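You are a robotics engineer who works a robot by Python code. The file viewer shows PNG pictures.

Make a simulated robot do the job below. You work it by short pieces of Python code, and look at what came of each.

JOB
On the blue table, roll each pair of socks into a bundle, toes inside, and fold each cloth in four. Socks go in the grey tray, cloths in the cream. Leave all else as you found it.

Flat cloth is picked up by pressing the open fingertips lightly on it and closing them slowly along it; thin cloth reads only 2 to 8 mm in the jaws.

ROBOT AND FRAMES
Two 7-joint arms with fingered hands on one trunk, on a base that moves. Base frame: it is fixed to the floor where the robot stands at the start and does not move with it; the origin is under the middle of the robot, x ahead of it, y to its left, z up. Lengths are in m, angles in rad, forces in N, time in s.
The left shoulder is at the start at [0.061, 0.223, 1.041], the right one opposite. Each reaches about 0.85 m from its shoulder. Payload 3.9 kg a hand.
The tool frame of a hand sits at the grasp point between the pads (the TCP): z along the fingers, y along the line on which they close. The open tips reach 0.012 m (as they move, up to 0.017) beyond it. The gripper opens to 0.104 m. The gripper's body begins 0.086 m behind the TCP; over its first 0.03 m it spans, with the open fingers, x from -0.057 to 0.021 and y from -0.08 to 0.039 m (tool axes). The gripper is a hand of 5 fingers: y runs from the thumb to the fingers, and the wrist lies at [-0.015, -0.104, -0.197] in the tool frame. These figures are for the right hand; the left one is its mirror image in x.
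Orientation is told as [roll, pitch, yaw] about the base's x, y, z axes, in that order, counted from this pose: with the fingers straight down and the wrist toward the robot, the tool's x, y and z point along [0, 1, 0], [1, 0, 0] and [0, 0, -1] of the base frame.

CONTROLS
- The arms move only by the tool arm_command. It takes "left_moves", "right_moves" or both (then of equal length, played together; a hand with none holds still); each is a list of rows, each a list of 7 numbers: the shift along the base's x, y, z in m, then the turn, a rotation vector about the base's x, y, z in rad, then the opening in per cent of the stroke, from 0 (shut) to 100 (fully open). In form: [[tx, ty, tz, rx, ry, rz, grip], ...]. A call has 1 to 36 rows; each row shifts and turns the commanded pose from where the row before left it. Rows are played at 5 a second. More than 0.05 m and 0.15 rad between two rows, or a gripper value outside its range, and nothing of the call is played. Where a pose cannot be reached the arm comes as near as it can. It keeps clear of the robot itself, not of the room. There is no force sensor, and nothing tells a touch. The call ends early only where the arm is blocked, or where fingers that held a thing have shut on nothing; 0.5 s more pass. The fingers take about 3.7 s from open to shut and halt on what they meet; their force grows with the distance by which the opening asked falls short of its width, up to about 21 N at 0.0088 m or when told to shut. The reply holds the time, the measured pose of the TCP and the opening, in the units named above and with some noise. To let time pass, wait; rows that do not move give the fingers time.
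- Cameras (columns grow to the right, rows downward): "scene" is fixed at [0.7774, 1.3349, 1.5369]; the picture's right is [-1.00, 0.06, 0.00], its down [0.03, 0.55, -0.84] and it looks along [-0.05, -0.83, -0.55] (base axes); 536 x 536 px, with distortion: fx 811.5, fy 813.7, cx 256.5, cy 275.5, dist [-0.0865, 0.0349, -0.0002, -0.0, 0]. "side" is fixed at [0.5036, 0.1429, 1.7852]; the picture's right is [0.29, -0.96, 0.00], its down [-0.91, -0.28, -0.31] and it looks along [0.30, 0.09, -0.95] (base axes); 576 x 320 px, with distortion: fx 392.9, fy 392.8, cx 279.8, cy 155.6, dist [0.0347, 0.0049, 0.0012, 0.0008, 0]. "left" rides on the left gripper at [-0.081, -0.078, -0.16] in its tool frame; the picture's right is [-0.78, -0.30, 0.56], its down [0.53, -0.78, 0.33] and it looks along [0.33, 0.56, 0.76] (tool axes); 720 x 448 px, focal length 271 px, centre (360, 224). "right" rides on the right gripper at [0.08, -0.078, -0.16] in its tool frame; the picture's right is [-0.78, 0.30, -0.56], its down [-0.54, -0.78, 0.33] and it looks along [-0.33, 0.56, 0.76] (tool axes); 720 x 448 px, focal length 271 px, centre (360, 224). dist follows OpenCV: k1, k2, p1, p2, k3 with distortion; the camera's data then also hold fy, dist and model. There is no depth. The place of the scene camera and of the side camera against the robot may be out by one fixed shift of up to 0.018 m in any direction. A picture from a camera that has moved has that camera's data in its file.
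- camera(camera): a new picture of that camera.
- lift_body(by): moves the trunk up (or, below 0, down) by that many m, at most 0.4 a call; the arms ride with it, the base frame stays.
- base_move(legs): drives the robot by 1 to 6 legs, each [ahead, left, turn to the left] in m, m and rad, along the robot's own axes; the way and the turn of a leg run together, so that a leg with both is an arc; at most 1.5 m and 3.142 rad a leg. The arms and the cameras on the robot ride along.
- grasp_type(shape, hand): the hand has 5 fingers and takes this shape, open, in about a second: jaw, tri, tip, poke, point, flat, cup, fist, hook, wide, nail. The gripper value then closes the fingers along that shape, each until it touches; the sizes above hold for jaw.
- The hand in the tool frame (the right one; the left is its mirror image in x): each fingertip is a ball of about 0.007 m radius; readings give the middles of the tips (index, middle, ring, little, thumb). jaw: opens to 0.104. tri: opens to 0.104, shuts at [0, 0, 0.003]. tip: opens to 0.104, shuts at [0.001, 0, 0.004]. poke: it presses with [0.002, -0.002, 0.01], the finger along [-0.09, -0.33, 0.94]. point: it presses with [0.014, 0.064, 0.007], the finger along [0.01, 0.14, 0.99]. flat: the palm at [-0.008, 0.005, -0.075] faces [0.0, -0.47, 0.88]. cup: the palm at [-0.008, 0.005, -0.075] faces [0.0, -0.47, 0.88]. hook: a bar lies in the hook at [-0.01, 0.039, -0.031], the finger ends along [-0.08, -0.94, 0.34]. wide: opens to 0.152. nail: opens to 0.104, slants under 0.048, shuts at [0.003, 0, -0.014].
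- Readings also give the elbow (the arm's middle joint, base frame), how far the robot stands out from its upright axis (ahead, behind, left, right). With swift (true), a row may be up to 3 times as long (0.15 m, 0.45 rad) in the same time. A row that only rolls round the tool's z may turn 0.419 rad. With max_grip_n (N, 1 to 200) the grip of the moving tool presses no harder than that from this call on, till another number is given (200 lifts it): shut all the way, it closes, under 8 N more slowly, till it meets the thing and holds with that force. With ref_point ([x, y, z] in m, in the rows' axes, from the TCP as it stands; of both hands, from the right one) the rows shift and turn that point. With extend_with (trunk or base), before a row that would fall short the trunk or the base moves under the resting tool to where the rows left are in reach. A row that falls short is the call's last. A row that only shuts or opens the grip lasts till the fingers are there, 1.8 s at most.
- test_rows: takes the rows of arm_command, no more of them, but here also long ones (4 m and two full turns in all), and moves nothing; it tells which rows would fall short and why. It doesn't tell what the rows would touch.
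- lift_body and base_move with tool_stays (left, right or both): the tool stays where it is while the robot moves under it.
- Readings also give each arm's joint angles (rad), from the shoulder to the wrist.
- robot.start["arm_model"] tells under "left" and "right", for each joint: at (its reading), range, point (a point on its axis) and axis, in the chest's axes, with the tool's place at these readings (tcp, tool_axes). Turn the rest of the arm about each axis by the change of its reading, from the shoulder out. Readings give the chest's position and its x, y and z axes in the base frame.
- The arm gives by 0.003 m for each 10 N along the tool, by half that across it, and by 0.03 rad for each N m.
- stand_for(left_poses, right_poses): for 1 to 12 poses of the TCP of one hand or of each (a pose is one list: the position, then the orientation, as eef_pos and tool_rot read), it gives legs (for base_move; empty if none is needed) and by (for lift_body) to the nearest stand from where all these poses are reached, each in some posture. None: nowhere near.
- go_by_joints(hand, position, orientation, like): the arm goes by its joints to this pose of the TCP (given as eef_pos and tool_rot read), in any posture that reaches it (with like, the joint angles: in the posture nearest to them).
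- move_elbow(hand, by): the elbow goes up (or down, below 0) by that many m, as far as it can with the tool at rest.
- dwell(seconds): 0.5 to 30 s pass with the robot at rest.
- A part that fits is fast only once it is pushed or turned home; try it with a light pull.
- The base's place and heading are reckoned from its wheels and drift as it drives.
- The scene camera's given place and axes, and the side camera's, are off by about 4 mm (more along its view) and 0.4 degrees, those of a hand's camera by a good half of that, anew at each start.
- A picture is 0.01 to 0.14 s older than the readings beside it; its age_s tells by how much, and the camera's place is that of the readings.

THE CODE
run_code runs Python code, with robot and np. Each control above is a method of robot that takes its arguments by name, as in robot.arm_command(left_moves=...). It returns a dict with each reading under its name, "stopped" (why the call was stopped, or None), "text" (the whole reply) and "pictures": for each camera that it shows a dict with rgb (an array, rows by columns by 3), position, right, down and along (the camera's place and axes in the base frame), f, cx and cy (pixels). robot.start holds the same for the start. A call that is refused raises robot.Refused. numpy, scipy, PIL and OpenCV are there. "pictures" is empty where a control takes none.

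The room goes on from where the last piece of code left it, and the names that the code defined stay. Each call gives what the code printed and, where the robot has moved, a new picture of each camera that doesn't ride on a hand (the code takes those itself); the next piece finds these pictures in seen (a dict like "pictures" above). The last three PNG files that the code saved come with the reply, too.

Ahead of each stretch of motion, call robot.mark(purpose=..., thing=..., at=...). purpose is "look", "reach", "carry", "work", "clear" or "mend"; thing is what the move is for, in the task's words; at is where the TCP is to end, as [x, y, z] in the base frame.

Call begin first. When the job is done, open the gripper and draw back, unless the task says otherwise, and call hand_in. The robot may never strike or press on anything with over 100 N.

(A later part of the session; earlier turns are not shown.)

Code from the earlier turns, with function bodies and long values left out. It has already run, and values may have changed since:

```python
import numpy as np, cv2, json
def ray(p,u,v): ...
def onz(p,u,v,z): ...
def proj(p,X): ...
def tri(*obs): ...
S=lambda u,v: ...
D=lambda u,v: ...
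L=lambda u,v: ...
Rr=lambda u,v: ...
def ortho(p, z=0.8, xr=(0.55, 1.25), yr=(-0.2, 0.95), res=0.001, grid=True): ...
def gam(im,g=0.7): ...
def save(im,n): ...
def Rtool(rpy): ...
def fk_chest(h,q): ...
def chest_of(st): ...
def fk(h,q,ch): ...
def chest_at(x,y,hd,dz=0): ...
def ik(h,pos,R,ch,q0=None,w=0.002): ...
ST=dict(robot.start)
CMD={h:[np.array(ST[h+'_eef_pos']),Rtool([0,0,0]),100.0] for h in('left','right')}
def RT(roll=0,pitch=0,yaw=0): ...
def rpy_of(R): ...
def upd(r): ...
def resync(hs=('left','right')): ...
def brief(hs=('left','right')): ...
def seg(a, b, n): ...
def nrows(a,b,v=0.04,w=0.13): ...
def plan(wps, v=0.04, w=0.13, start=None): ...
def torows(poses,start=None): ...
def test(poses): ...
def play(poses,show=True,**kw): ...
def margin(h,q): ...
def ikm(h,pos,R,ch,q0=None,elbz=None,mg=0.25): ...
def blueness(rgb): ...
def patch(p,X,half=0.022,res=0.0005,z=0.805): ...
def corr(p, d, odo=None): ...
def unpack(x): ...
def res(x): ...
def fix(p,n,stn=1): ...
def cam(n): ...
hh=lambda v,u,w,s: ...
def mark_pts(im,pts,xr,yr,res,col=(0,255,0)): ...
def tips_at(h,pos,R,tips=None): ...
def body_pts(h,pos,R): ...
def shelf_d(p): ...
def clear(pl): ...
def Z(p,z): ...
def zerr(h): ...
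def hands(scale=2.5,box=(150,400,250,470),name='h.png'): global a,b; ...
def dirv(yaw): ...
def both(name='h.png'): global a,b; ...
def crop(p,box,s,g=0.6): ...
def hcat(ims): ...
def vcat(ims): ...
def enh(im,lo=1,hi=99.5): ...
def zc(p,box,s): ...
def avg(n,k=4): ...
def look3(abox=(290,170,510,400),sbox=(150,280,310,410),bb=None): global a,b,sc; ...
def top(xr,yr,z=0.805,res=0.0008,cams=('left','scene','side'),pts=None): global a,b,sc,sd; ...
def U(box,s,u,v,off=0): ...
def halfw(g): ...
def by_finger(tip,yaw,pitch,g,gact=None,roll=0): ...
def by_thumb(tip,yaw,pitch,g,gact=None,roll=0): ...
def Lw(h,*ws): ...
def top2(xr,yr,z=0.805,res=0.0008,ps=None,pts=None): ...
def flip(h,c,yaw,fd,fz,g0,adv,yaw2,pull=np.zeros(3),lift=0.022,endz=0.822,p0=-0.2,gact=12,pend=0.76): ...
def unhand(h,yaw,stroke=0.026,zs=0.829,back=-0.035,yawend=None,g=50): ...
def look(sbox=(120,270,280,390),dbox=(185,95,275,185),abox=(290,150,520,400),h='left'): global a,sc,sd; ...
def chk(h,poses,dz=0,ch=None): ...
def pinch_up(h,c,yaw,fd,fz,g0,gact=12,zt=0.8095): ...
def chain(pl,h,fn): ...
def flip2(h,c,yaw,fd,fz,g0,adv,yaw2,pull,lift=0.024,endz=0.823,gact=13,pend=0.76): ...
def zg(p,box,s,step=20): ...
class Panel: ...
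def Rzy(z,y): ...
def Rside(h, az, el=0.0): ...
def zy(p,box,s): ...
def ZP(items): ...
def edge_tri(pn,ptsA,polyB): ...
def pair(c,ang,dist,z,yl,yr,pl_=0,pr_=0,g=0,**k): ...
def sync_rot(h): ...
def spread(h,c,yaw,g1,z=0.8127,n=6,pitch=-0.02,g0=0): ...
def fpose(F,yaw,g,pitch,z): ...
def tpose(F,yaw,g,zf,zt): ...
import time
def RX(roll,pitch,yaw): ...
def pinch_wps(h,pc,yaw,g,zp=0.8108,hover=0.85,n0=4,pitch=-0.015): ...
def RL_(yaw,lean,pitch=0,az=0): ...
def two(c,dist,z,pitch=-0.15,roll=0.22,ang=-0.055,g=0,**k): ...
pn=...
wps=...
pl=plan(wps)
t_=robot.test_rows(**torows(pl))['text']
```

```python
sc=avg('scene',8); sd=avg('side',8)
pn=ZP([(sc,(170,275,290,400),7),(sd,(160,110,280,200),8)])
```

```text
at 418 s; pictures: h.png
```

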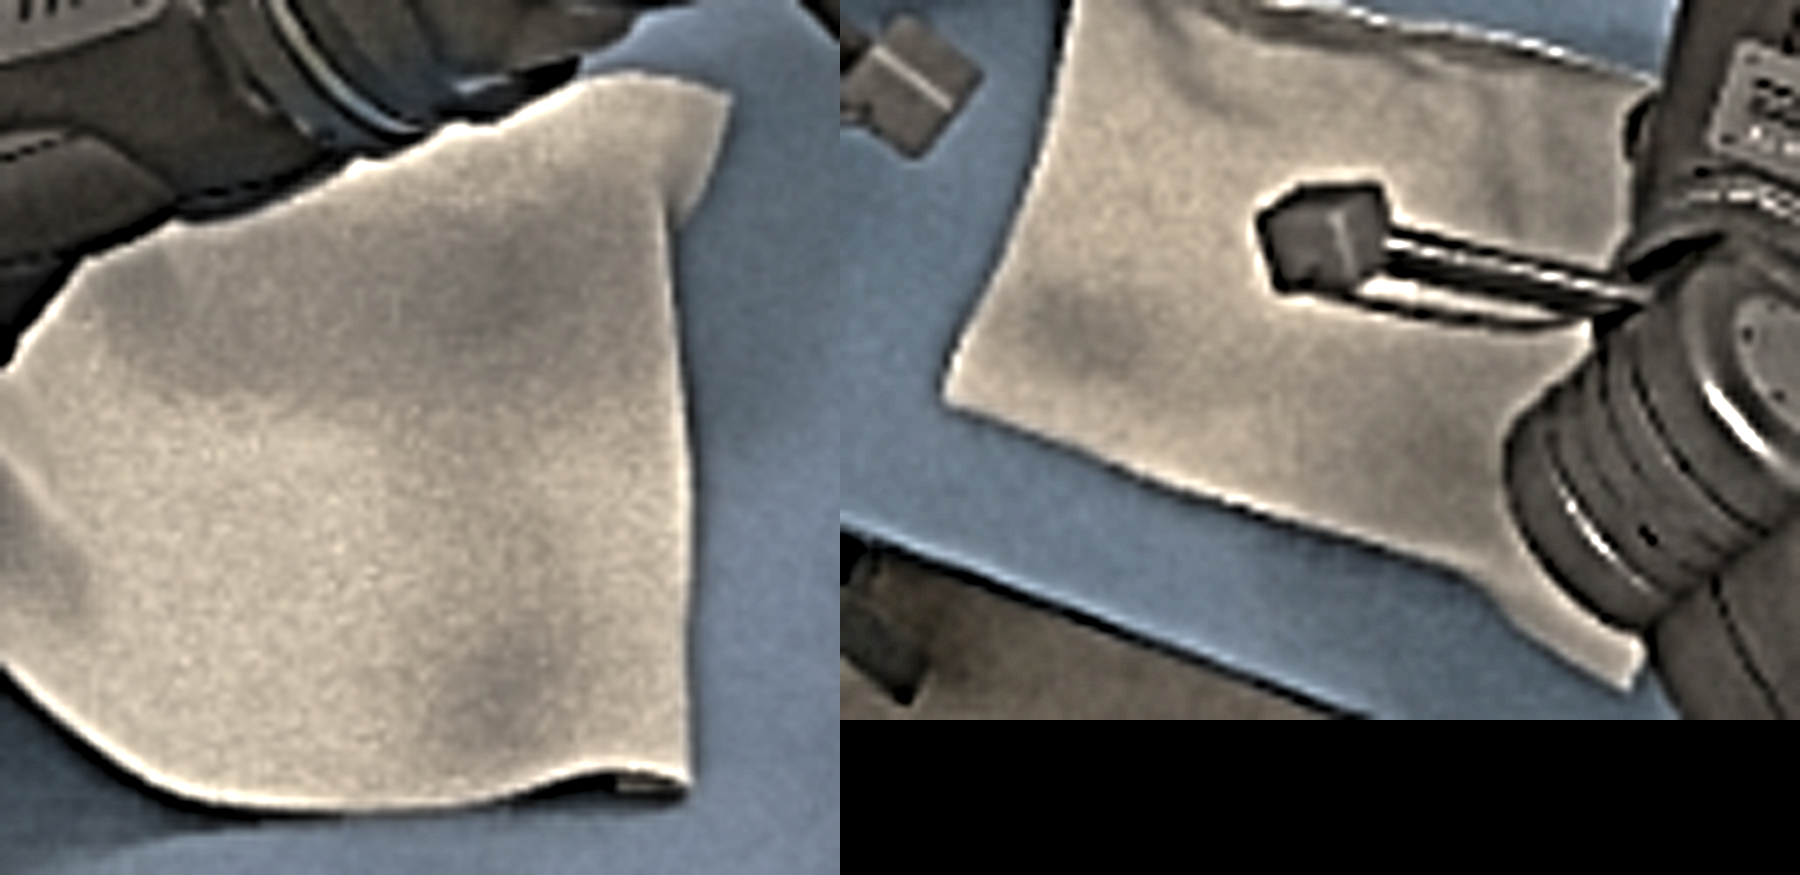

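```python
wps=[two((0.892,0.365),0.203,0.893,pitch=-0.3,n=3)]
pl=plan(wps); clear(pl); t_=robot.test_rows(**torows(pl))['text']; print(t_[:100])
if t_.startswith('every'):
    r=play(pl)
    a=avg('left',2); b=avg('right',2); sc=avg('scene',5); sd=avg('side',5)
    pn=ZP([(sc,(150,270,280,395),6.5),(sd,(170,100,290,190),8)])
    top2((0.66,0.92),(0.20,0.54),z=0.802,res=0.0006,ps=(sc,sd))
```

```text
left rows 3 shelf clearance 0.105 at 2 body over table 0.113
right rows 3 shelf clearance 0.105 at 2 body over table 0.113
every row is in reach
left fingertips at the last pose, as now bent (base frame): [[0.902, 0.459, 0.
l [0.8966, 0.4658, 0.8941] [-0.223, -0.295, -0.052] w 0.0 err mm [-1.  -0.5  1.1] er [-0.003  0.005  0.002] q [0.756, 0.501, -0.822, 1.33, 0.438, -0.719, 0.747] elb [0.482, 0.686, 1.045]
r [0.8855, 0.2635, 0.8934] [0.213, -0.302, -0.052] w 0.0 err mm [-0.9 -0.2  0.4] er [-0.007 -0.002  0.001] q [0.892, 0.283, -1.086, 1.25, 0.19, -0.824, 1.122] elb [0.493, 0.019, 1.056]
t 419.6 stopped None chest [0.2163, 0.3314, 1.2498]
at 420 s; pictures: scene, side, h.png, o.png
```

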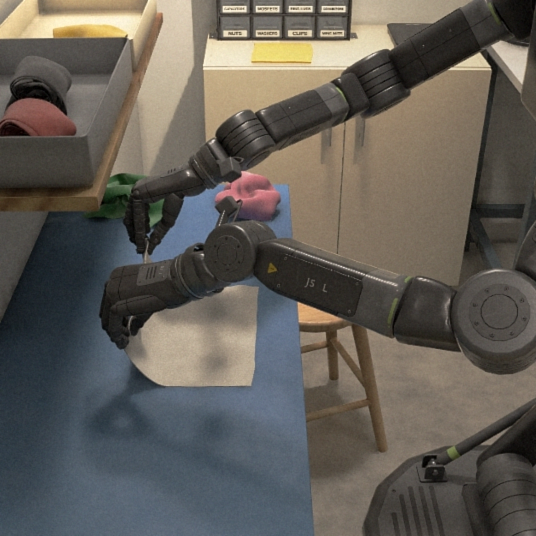

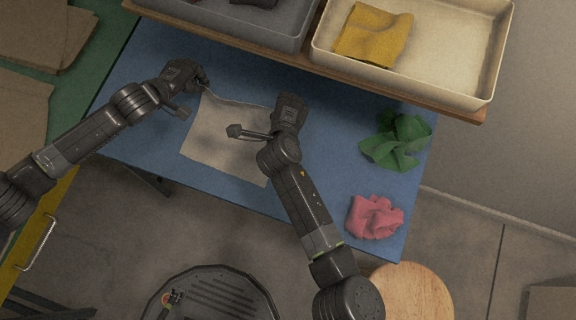

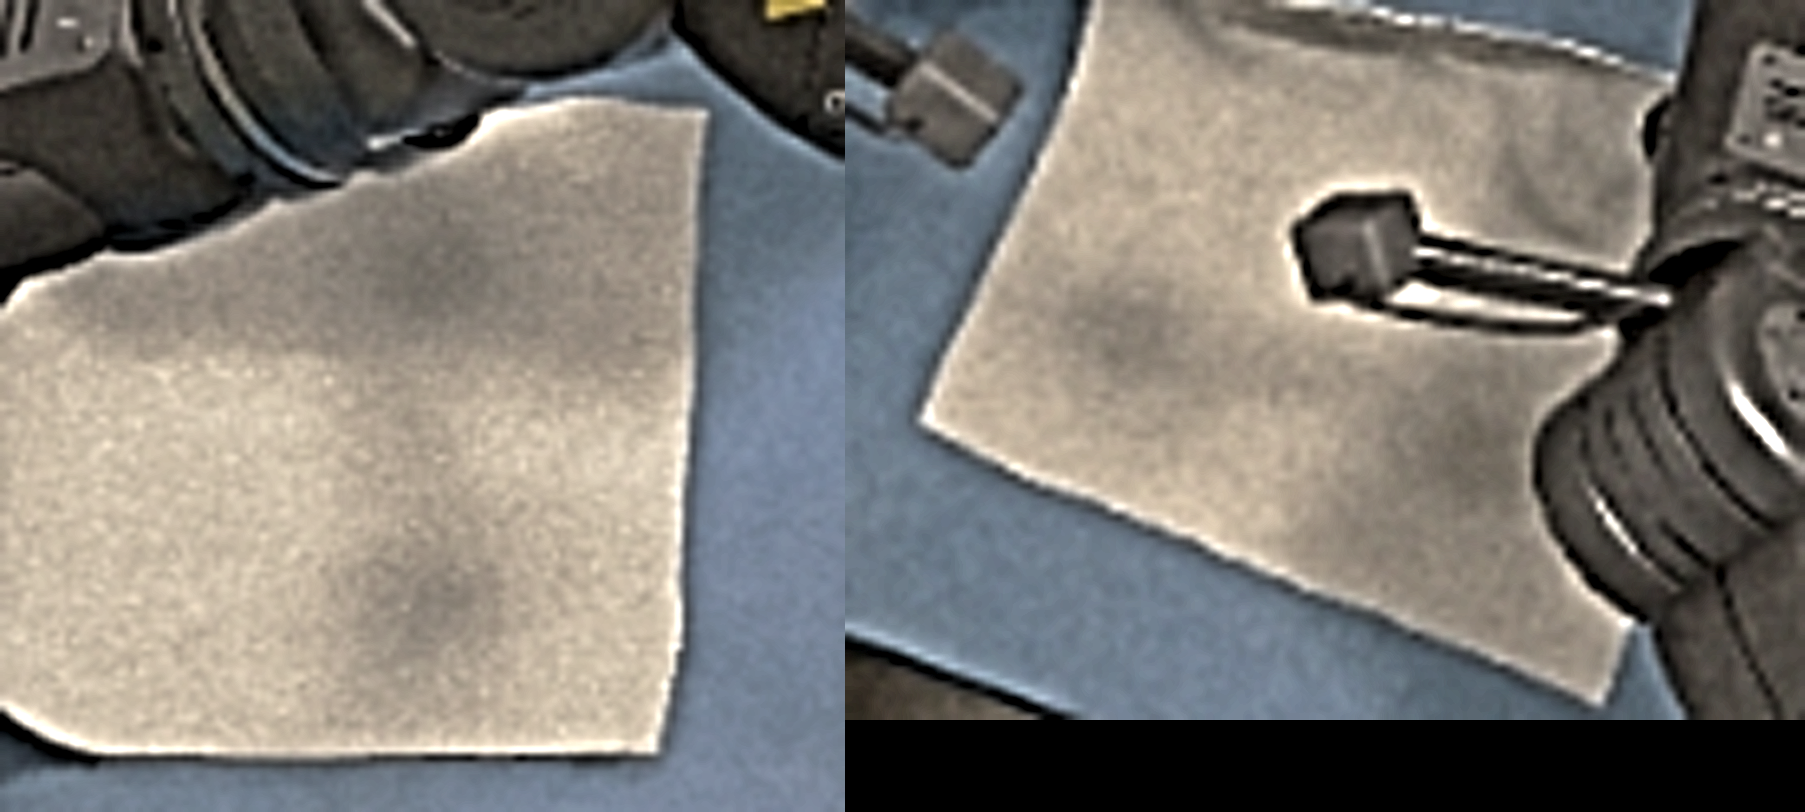

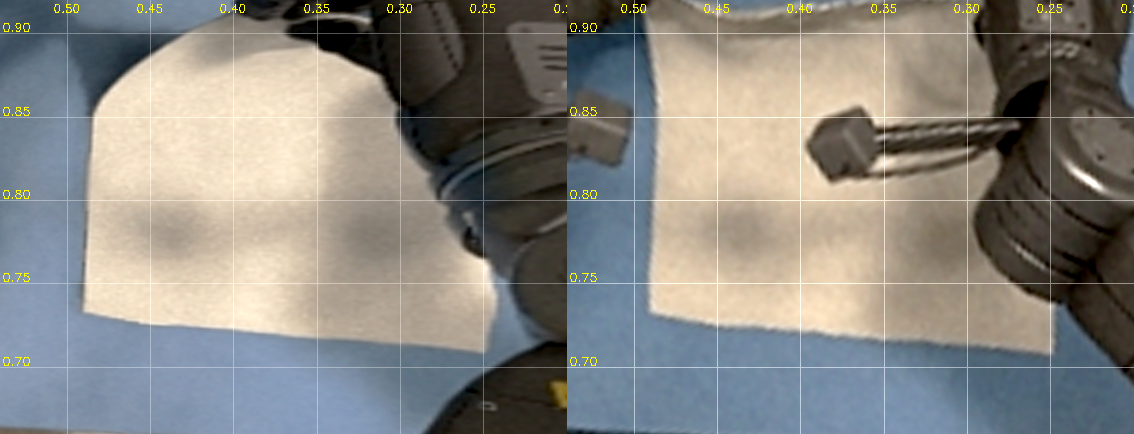

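```python
wps=[two((0.842,0.366),0.204,0.903,pitch=-0.35,ang=-0.07,n=3),two((0.787,0.367),0.204,0.875,pitch=-0.45,ang=-0.08,n=3),two((0.745,0.368),0.205,0.834,pitch=-0.55,ang=-0.085,roll=0.18,n=3),two((0.737,0.368),0.205,0.821,pitch=-0.58,ang=-0.085,roll=0.18,n=2)]
pl=plan(wps); clear(pl); t_=robot.test_rows(**torows(pl))['text']; print(t_[:100])
if t_.startswith('every'):
    robot.mark(purpose='work',thing='white cloth',at=[0.737,0.368,0.82])
    r=play(pl)
    a=avg('left',2); b=avg('right',2); sc=avg('scene',3); sd=avg('side',3)
    save(hcat([zy(a,(300,40,720,400),1.8),zy(b,(0,40,420,400),1.8),zy(sc,(160,280,290,410),3.5)]),'h.png')
    top2((0.66,0.88),(0.20,0.54),z=0.803,res=0.0006,ps=(a,b,sc))
```

```text
left rows 11 shelf clearance 0.110 at 0 body over table 0.041
right rows 11 shelf clearance 0.110 at 0 body over table 0.041
every row is in reach
left fingertips at the last pose, as now bent (base frame): [[0.751, 0.463, 0.
l [0.7457, 0.4704, 0.8222] [-0.183, -0.578, -0.079] w 0.0 err mm [-0.   0.3  1.2] er [-0.002  0.002  0.004] q [0.056, 0.497, -0.532, 1.74, -0.407, -0.456, 1.093] elb [0.304, 0.697, 0.958]
r [0.7282, 0.2658, 0.8212] [0.176, -0.58, -0.082] w 0.0 err mm [-0.1 -0.1  0.2] er [-0.003  0.     0.001] q [0.394, 0.414, -1.129, 1.67, -0.689, -0.942, 1.588] elb [0.363, -0.015, 0.969]
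t 423.0 stopped None chest [0.214, 0.3312, 1.2492]
at 423 s; pictures: scene, side, h.png, o.png
```

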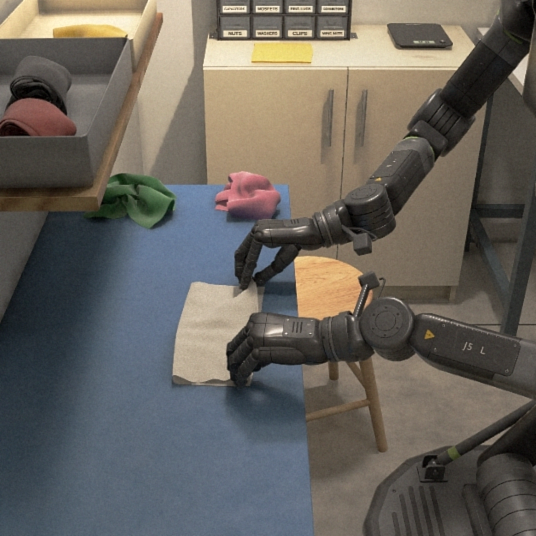

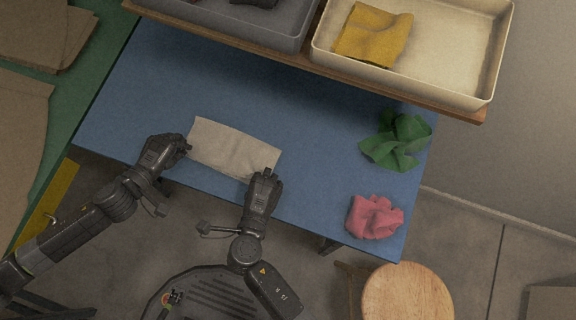

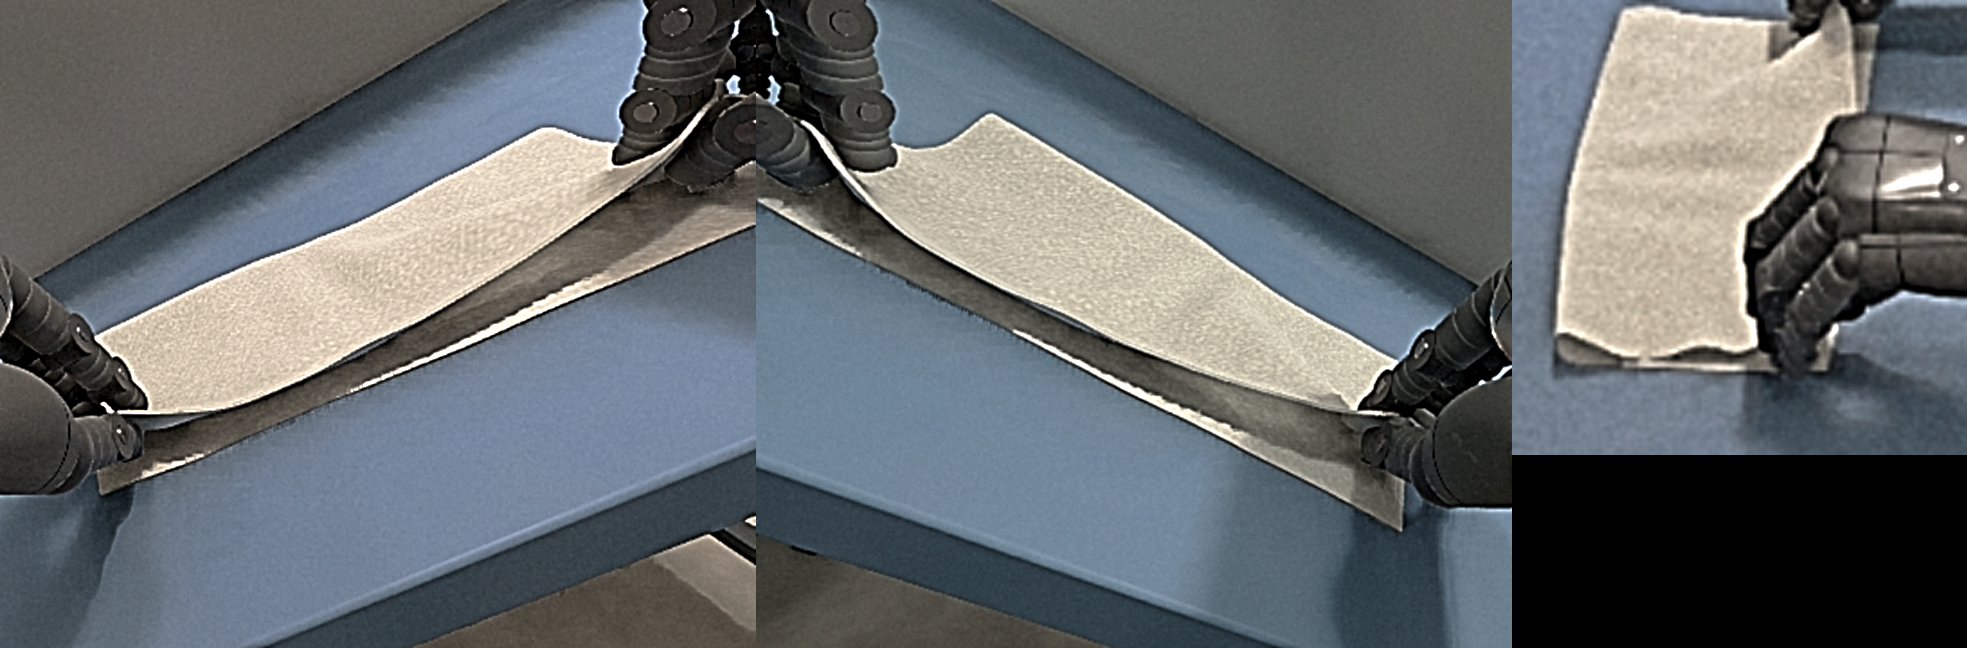

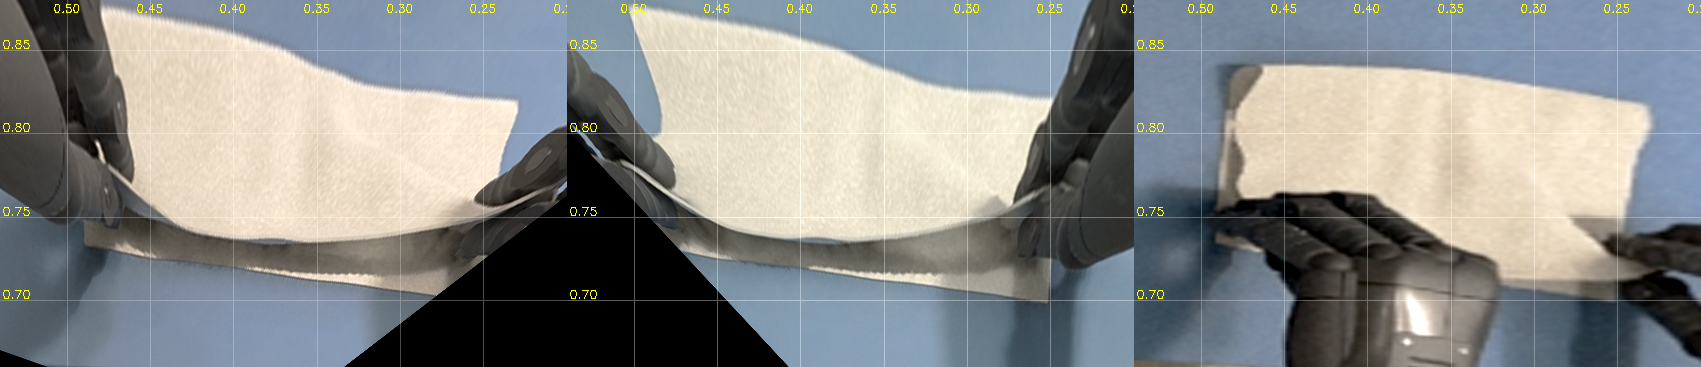

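```python
def rel_flat(h,g=20,back=0.04,up=0.008):
    p,R,_=CMD[h]; yv=R[:,1]; hd=np.array([yv[0],yv[1],0]); hd/=np.linalg.norm(hd)
    p1=p+yv*(halfw(g)-halfw(0))-hd*0.005
    return [(p1,R,g),(p1-hd*back+[0,0,up],R,g)]
L_=rel_flat('left'); R_2=rel_flat('right')
wps=[{'left':L_[0],'right':R_2[0],'n':4},{'left':L_[1],'right':R_2[1],'n':4},
     {'left':(np.array([0.715,0.56,0.88]),RT(-0.1,-0.35,-0.5),24),'right':(np.array([0.72,0.30,0.875]),RT(0.1,-0.35,0.0),32),'n':4}]
pl=plan(wps); t_=robot.test_rows(**torows(pl))['text']; print(t_[:100])
if t_.startswith('every'):
    robot.mark(purpose='clear',thing='white cloth',at=[0.72,0.30,0.875])
    r=play(pl)
    a=avg('left',2); b=avg('right',2); sc=avg('scene',3); sd=avg('side',3)
    save(hcat([zy(a,(300,40,720,400),1.8),zy(b,(0,40,420,400),1.8),zy(sc,(160,280,290,410),3.5)]),'h.png')
    top2((0.66,0.88),(0.20,0.54),z=0.803,res=0.0006,ps=(a,b,sd))
```

```text
every row is in reach
left fingertips at the last pose, as now bent (base frame): [[0.716, 0.551, 0.
l [0.7156, 0.5608, 0.8805] [-0.099, -0.349, -0.497] w 0.024 err mm [0.6 0.8 0.5] er [0.001 0.    0.003] q [0.635, 1.189, -1.164, 1.868, 0.588, -0.257, 0.695] elb [0.367, 0.844, 1.142]
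r [0.7197, 0.3008, 0.8752] [0.101, -0.349, -0.002] w 0.0327 err mm [-0.3  0.8  0.2] er [ 0.001  0.001 -0.002] q [0.546, 0.351, -1.105, 1.829, -0.213, -1.216, 1.206] elb [0.408, 0.002, 0.986]
t 426.1 stopped None chest [0.2145, 0.3325, 1.2493]
at 426 s; pictures: scene, side, h.png, o.png
```

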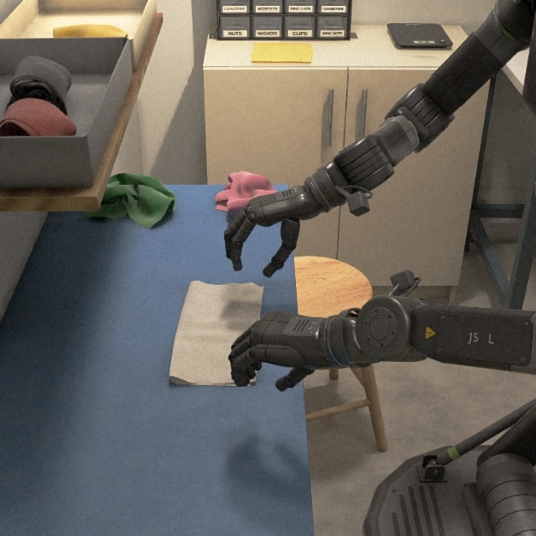

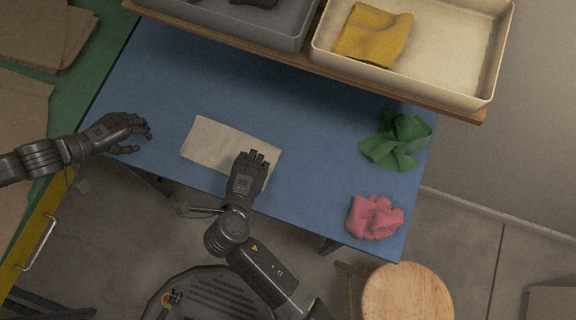

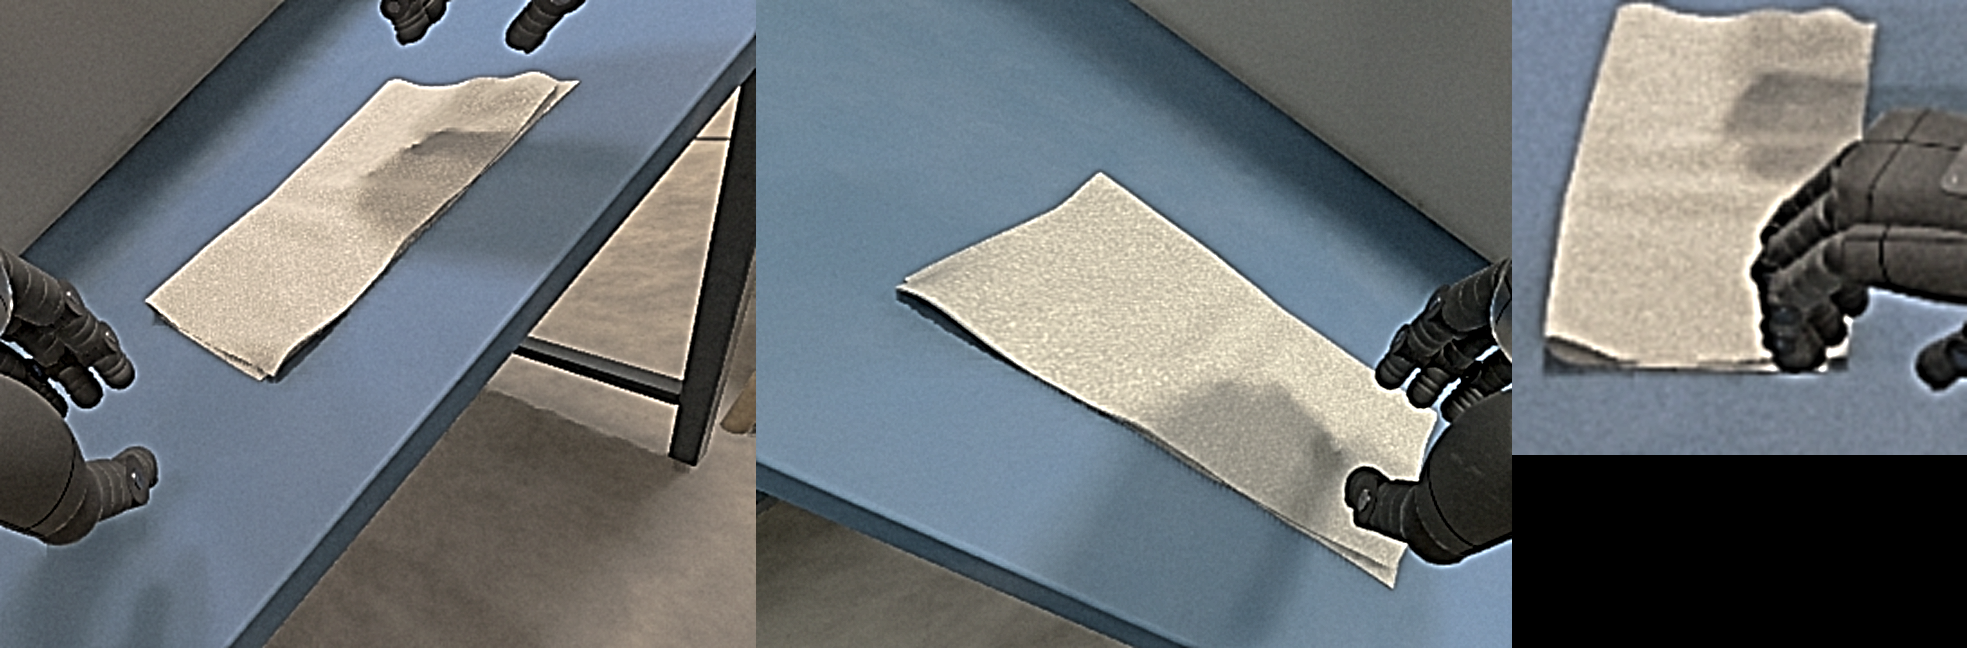

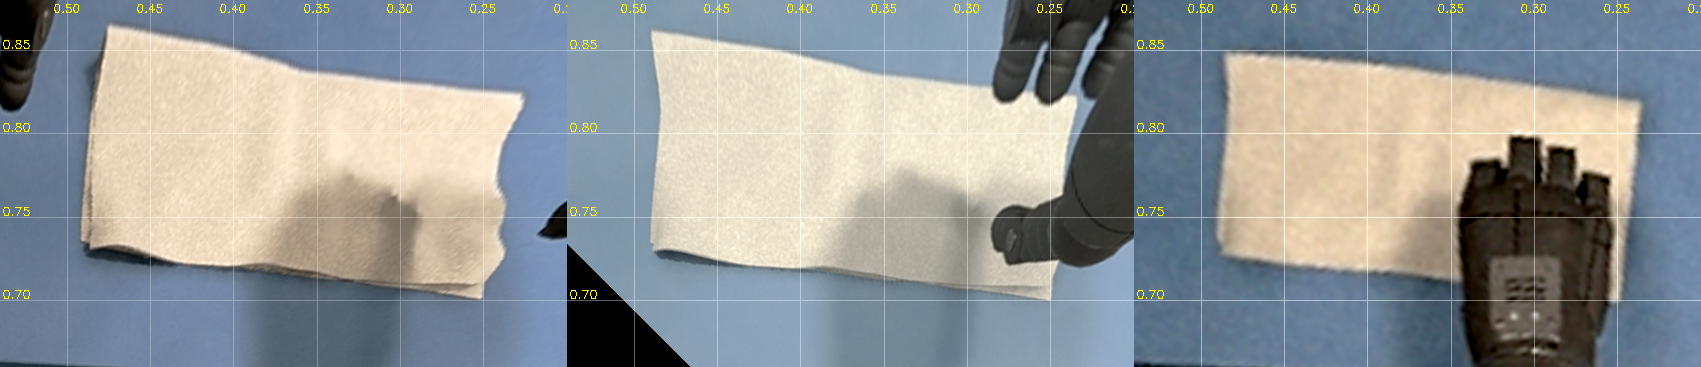

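```python
chk('right',[((0.787,0.462,0.811),RT(0,-0.012,-0.08)),((0.78,0.2,1.2),RT(0.3,-0.2,0)),((0.945,0.055,1.42),RT(0.5,-0.45,-0.05)),((0.945,0.07,1.37),RT(0.5,-0.35,-0.05)),((0.942,-0.055,1.25),RT(0.45,-0.28,-0.05)),((0.955,0.0,1.19),RT(0.25,-0.1,-0.05)),((0.958,0.01,1.165),RT(0.05,-0.02,-0.05))])
print()
chk('right',[((0.765,0.268,0.811),RT(0,-0.012,-0.1)),((0.945,-0.07,1.42),RT(-0.5,-0.45,-0.05)),((0.945,-0.09,1.37),RT(-0.5,-0.35,-0.05)),((0.945,0.03,1.25),RT(-0.45,-0.28,-0.05)),((0.955,-0.04,1.19),RT(-0.25,-0.1,-0.05)),((0.955,-0.045,1.165),RT(-0.05,-0.02,-0.05))])
```

```text
r [0.787 0.462 0.811] [ 0.   -0.01 -0.08] e 0.0 [ 1.02 -0.34 -1.49  0.65  0.38 -1.07  1.32] mg 0.06 elb [0.51 0.22 1.09] sh 0.18
  r [0.78 0.2  1.2 ] [ 0.3 -0.2  0. ] e 0.0 [ 1.14  0.44 -0.57  1.84  0.75 -1.64  0.83] mg 0.37 elb [ 0.51 -0.04  1.14] sh 0.21
  r [0.945 0.055 1.42 ] [ 0.5  -0.45 -0.05] e 0.0 [ 1.8   0.31 -0.39  0.55  0.95 -1.2   0.07] mg 0.51 elb [ 0.54 -0.    1.34] sh 0.24
  r [0.945 0.07  1.37 ] [ 0.5  -0.35 -0.05] e 0.0 [ 1.69  0.32 -0.41  0.65  0.93 -1.26  0.16] mg 0.62 elb [ 0.55 -0.    1.31] sh 0.21
  r [ 0.942 -0.055  1.25 ] [ 0.45 -0.28 -0.05] e 0.0 [ 1.56  0.47 -0.35  0.52  1.02 -1.22 -0.14] mg 0.49 elb [ 0.53 -0.05  1.26] sh 0.13
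  r [0.955 0.    1.19 ] [ 0.25 -0.1  -0.05] e 0.0 [ 1.56  0.34 -0.51  0.49  0.84 -1.24 -0.  ] mg 0.45 elb [ 0.55 -0.01  1.26] sh 0.10
  r [0.958 0.01  1.165] [ 0.05 -0.02 -0.05] e 0.0 [ 1.62  0.24 -0.63  0.34  0.72 -1.22 -0.01] mg 0.31 elb [0.56 0.03 1.28] sh 0.09

  r [0.765 0.268 0.811] [ 0.   -0.01 -0.1 ] e 0.0 [ 0.68  0.22 -1.02  1.41  0.12 -1.26  1.03] mg 0.62 elb [0.45 0.04 1.  ] sh 0.19
  r [ 0.945 -0.07   1.42 ] [-0.5  -0.45 -0.05] e 0.0 [ 1.86  0.31 -0.79  0.6   0.34 -1.21 -0.  ] mg 0.57 elb [0.54 0.01 1.35] sh 0.25
  r [ 0.945 -0.09   1.37 ] [-0.5  -0.35 -0.05] e 0.0 [ 1.8   0.34 -0.78  0.61  0.37 -1.23 -0.05] mg 0.57 elb [ 0.54 -0.    1.33] sh 0.22
  r [0.945 0.03  1.25 ] [-0.45 -0.28 -0.05] e 0.0 [ 1.53  0.3  -0.83  0.98  0.3  -1.41  0.25] mg 0.59 elb [0.55 0.01 1.25] sh 0.14
  r [ 0.955 -0.04   1.19 ] [-0.25 -0.1  -0.05] e 0.0 [ 1.56  0.32 -0.69  0.6   0.51 -1.27  0.  ] mg 0.56 elb [0.55 0.   1.26] sh 0.10
  r [ 0.955 -0.045  1.165] [-0.05 -0.02 -0.05] e 0.002 [ 1.68  0.24 -0.57  0.17  0.62 -1.16 -0.17] mg 0.14 elb [0.56 0.02 1.3 ] sh 0.09
at 426 s; pictures: none, as the robot has not moved
```

```python
yw=0.02; pc=np.array([0.785,0.4615]); Rp=RT(0,-0.008,yw); zp=0.8113
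wps=[{'left':(np.array([0.765,0.67,0.91]),RT(0,-0.05,-1.1),24),'right':(np.array([0.765,0.41,0.86]),RT(0,-0.1,yw),38),'n':5}]+pinch_wps('right',pc,yw,38,zp=zp,hover=0.838,n0=2,pitch=-0.008)
pl=plan(wps); t_=robot.test_rows(**torows(pl))['text']; print(t_[:300])
if t_.startswith('every'):
    robot.mark(purpose='reach',thing='white cloth',at=[0.785,0.4615,0.812])
    r=play(pl,max_grip_n=10)
    print(np.round(tips_at('right',np.array(ST['right_eef_pos']),RT(*ST['right_tool_rot'])),4))
    a=avg('left',3); b=avg('right',3)
    pn=ZP([(a,(340,60,480,190),6),(b,(250,200,420,370),5)])
```

```text
every row is in reach
left fingertips at the last pose, as now bent (base frame): [[0.768, 0.65, 0.908], [0.784, 0.656, 0.908], [0.799, 0.664, 0.911], [0.812, 0.67, 0.924], [0.756, 0.687, 0.907]]
right fingertips at the last pose, as now bent (base frame): [[0.808, 0.468, 0.808], [0.809, 0.451, 0.80
l [0.7644, 0.6689, 0.9106] [0.0, -0.047, -1.091] w 0.024 err mm [-0.6 -1.1  0.6] er [0.003 0.001 0.009] q [1.216, 1.086, -1.501, 1.274, 2.14, -0.899, -1.166] elb [0.438, 0.824, 1.192]
r [0.7864, 0.4626, 0.813] [-0.003, -0.012, 0.024] w 0.0105 err mm [1.4 1.1 1.7] er [-0.003 -0.004  0.004] q [1.019, -0.278, -1.489, 0.754, 0.391, -1.051, 1.243] elb [0.512, 0.202, 1.088]
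t 432.5 stopped None chest [0.2156, 0.3339, 1.2495]
[[0.7956 0.4692 0.8105]
 [0.7972 0.4528 0.8105]
 [0.7939 0.4349 0.8126]
 [0.7965 0.4196 0.8261]
 [0.7803 0.4632 0.8121]]
at 432 s; pictures: scene, side, h.png
```

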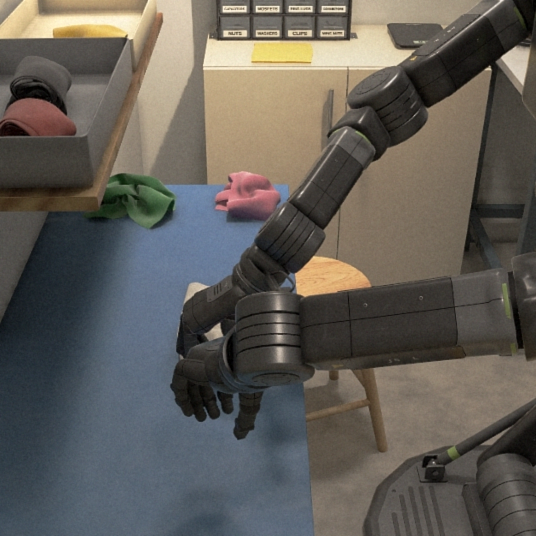

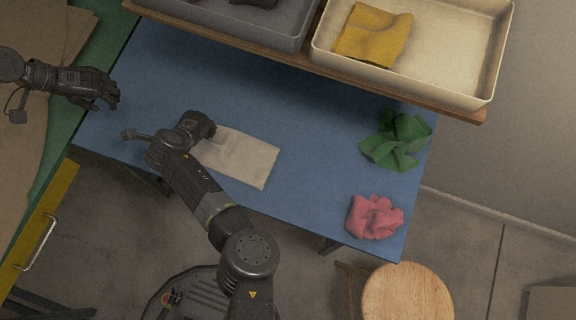

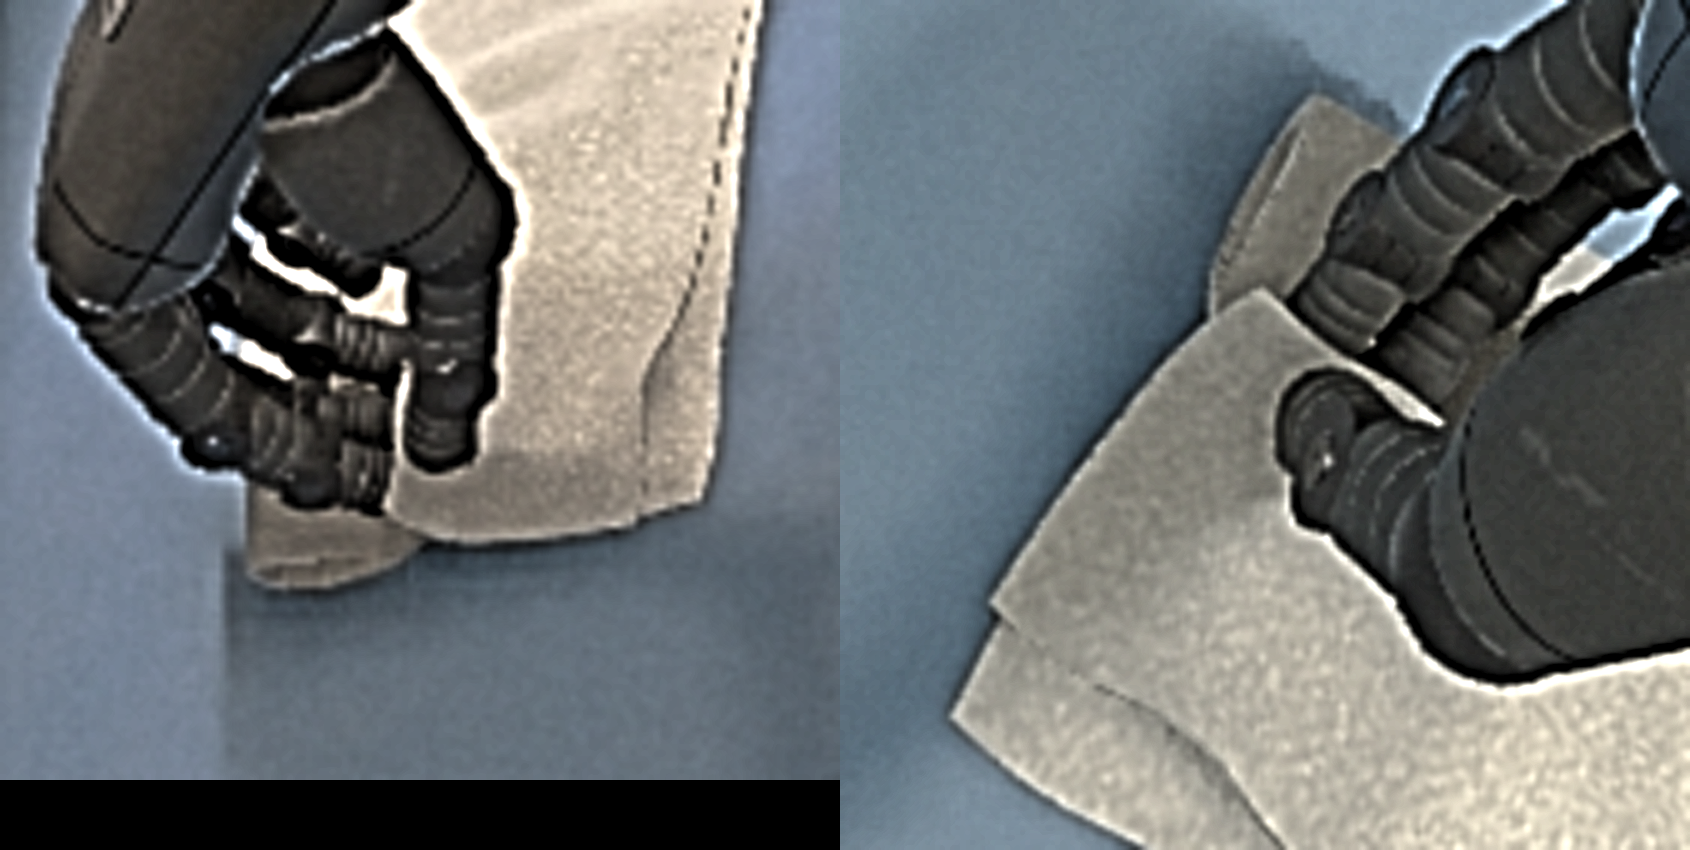

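```python
print('bottom corner',pn.tri((703,500),(950,715)))
print('top corner',pn.tri((638,522),(990,603)))
print('spine',pn.tri((250,575),(1315,95)))
print('crest',pn.tri((388,510),(1262,288)))
top2((0.68,0.88),(0.38,0.54),z=0.803,res=0.0004,ps=(a,b))
```

```text
bottom corner (array([0.7292, 0.4913, 0.8015]), [0.0003, 0.0003])
top corner (array([0.7416, 0.4934, 0.803 ]), [0.0002, 0.0002])
spine (array([0.8253, 0.4859, 0.8126]), [0.0006, 0.0006])
crest (array([0.7904, 0.4825, 0.8159]), [0.0001, 0.0001])
at 432 s; pictures: o.png
```

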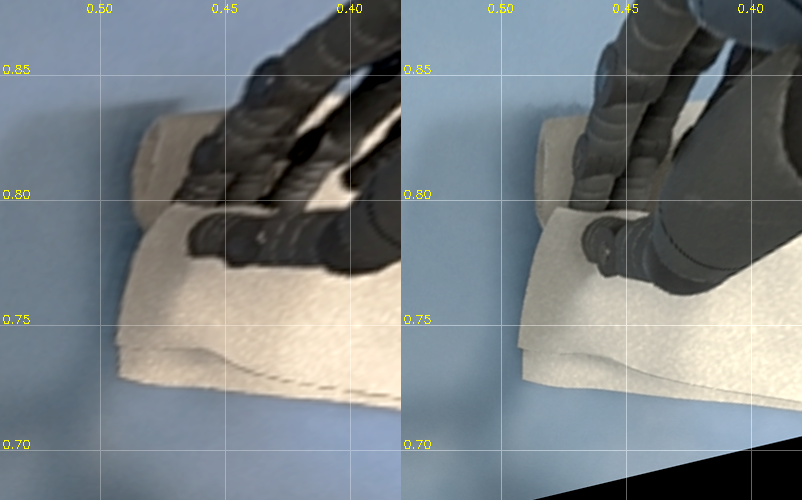

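```python
wps=Lw('right',((Z(pc,0.817),Rp,0),2),((np.array([pc[0]-0.003,pc[1]-0.004,0.838]),Rp,0),2))
pl=plan(wps); r=play(pl); print(ST['right_fingertips'])
a=avg('left',3); b=avg('right',3)
pn=ZP([(a,(340,40,480,180),6),(b,(250,200,420,370),5)])
```

```text
r [0.7814, 0.4574, 0.8376] [-0.007, -0.009, 0.024] w 0.0105 err mm [-0.6 -0.1 -0.4] er [-0.007 -0.001  0.004] q [1.042, -0.218, -1.464, 0.901, 0.398, -1.148, 1.244] elb [0.52, 0.183, 1.091]
t 434.5 stopped None chest [0.2161, 0.3339, 1.2495]
[[0.0064, 0.0093, 0.0026], [-0.01, 0.0105, 0.0027], [-0.0285, 0.0056, -0.0004], [-0.0433, 0.0092, -0.0129], [0.0007, -0.0061, 0.0008]]
at 434 s; pictures: scene, side, h.png
```

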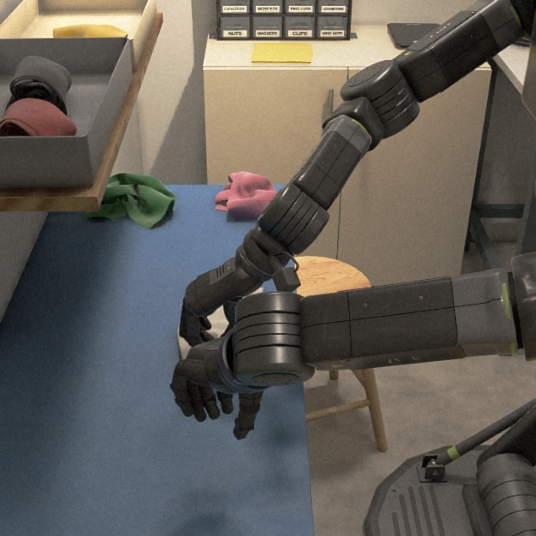

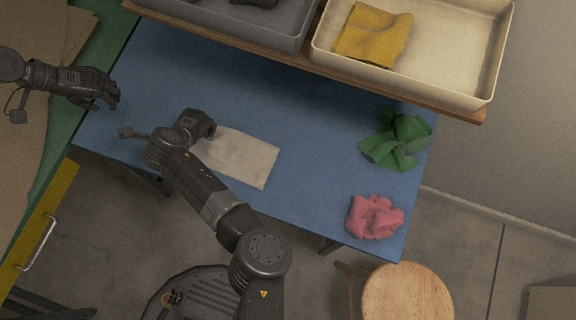

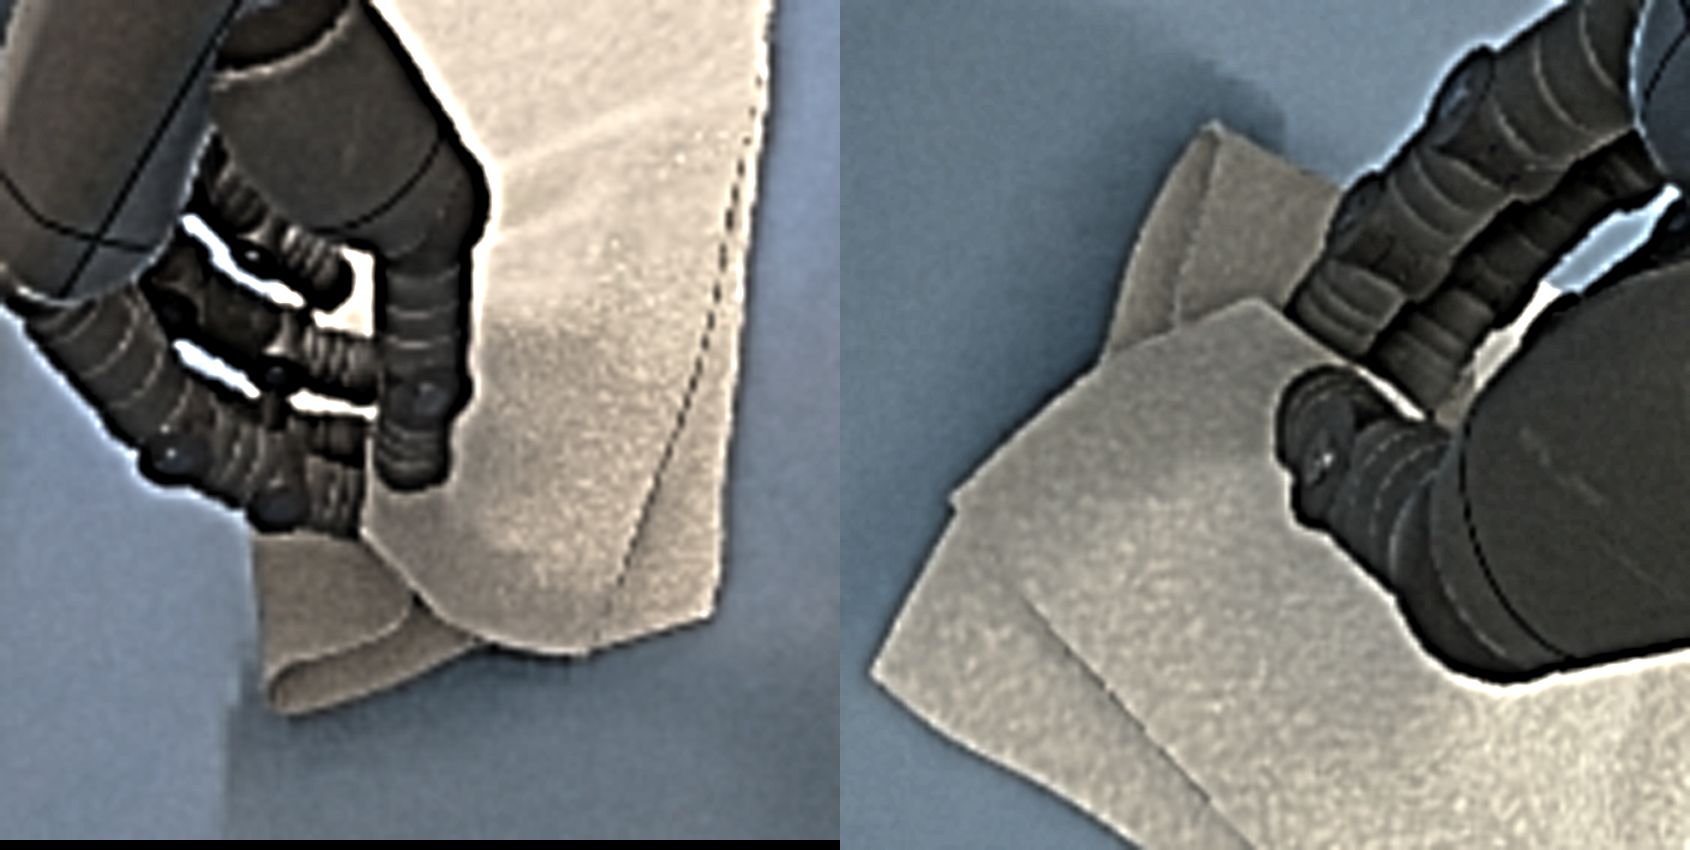

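```python
print('bottom corner',pn.tri((712,617),(872,675)))
print('top corner',pn.tri((590,655),(948,497)))
print('spine',pn.tri((270,690),(1213,122)))
edge_tri(pn,[(330,705),(400,680),(470,645)],[(1213,122),(1170,165),(1135,230),(1115,300),(1100,365)])
edge_tri(pn,[(640,640),(680,627)],[(955,515),(915,590),(872,675)])
```

```text
bottom corner (array([0.7279, 0.4902, 0.8   ]), [0.0004, 0.0004])
top corner (array([0.7515, 0.4932, 0.8026]), [0.0003, 0.0003])
spine (array([0.8206, 0.4866, 0.8131]), [0.0001, 0.0001])
(330, 705) [1160.  184.] (array([0.8108, 0.4872, 0.8033]), [0.0, 0.0])
(400, 680) [1123.  271.] (array([0.794 , 0.4859, 0.8032]), [0.0001, 0.0001])
(470, 645) [1100.  365.] (array([0.7781, 0.4824, 0.8035]), [0.0005, 0.0005])
(640, 640) [928. 565.] (array([0.7428, 0.4903, 0.7992]), [0.0001, 0.0001])
(680, 627) [899. 622.] (array([0.7347, 0.4902, 0.7997]), [0.0, 0.0])
at 434 s; pictures: none, as the robot has not moved
```

```python
robot.mark(purpose='mend',thing='white cloth',at=[0.765,0.4615,0.812])
pc=np.array([0.786,0.4615])
wps=Lw('right',((Z(pc,0.818),Rp,0),2),((Z(pc,0.8128),Rp,0),1),((Z(pc,0.8125),Rp,44),9),((Z(pc,0.8125),Rp,44),1))
pl=plan(wps); r=play(pl); time.sleep(0.6)
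print(np.round(tips_at('right',np.array(ST['right_eef_pos']),RT(*ST['right_tool_rot'])),4))
a=avg('left',3); b=avg('right',3)
pn=ZP([(a,(340,60,480,190),6),(b,(230,180,420,390),4.2)])
top2((0.68,0.88),(0.38,0.54),z=0.803,res=0.0004,ps=(a,b))
```

```text
r [0.7849, 0.4622, 0.8139] [-0.005, -0.009, 0.024] w 0.0405 err mm [-1.1  0.7  1.4] er [-0.005 -0.001  0.004] q [1.012, -0.274, -1.47, 0.764, 0.379, -1.063, 1.232] elb [0.511, 0.201, 1.086]
t 438.2 stopped None chest [0.2155, 0.3339, 1.2495]
[[0.8132 0.4689 0.8102]
 [0.8116 0.4513 0.8105]
 [0.8121 0.4346 0.8147]
 [0.8138 0.4197 0.8258]
 [0.7613 0.4632 0.8116]]
at 438 s; pictures: scene, side, h.png, o.png
```

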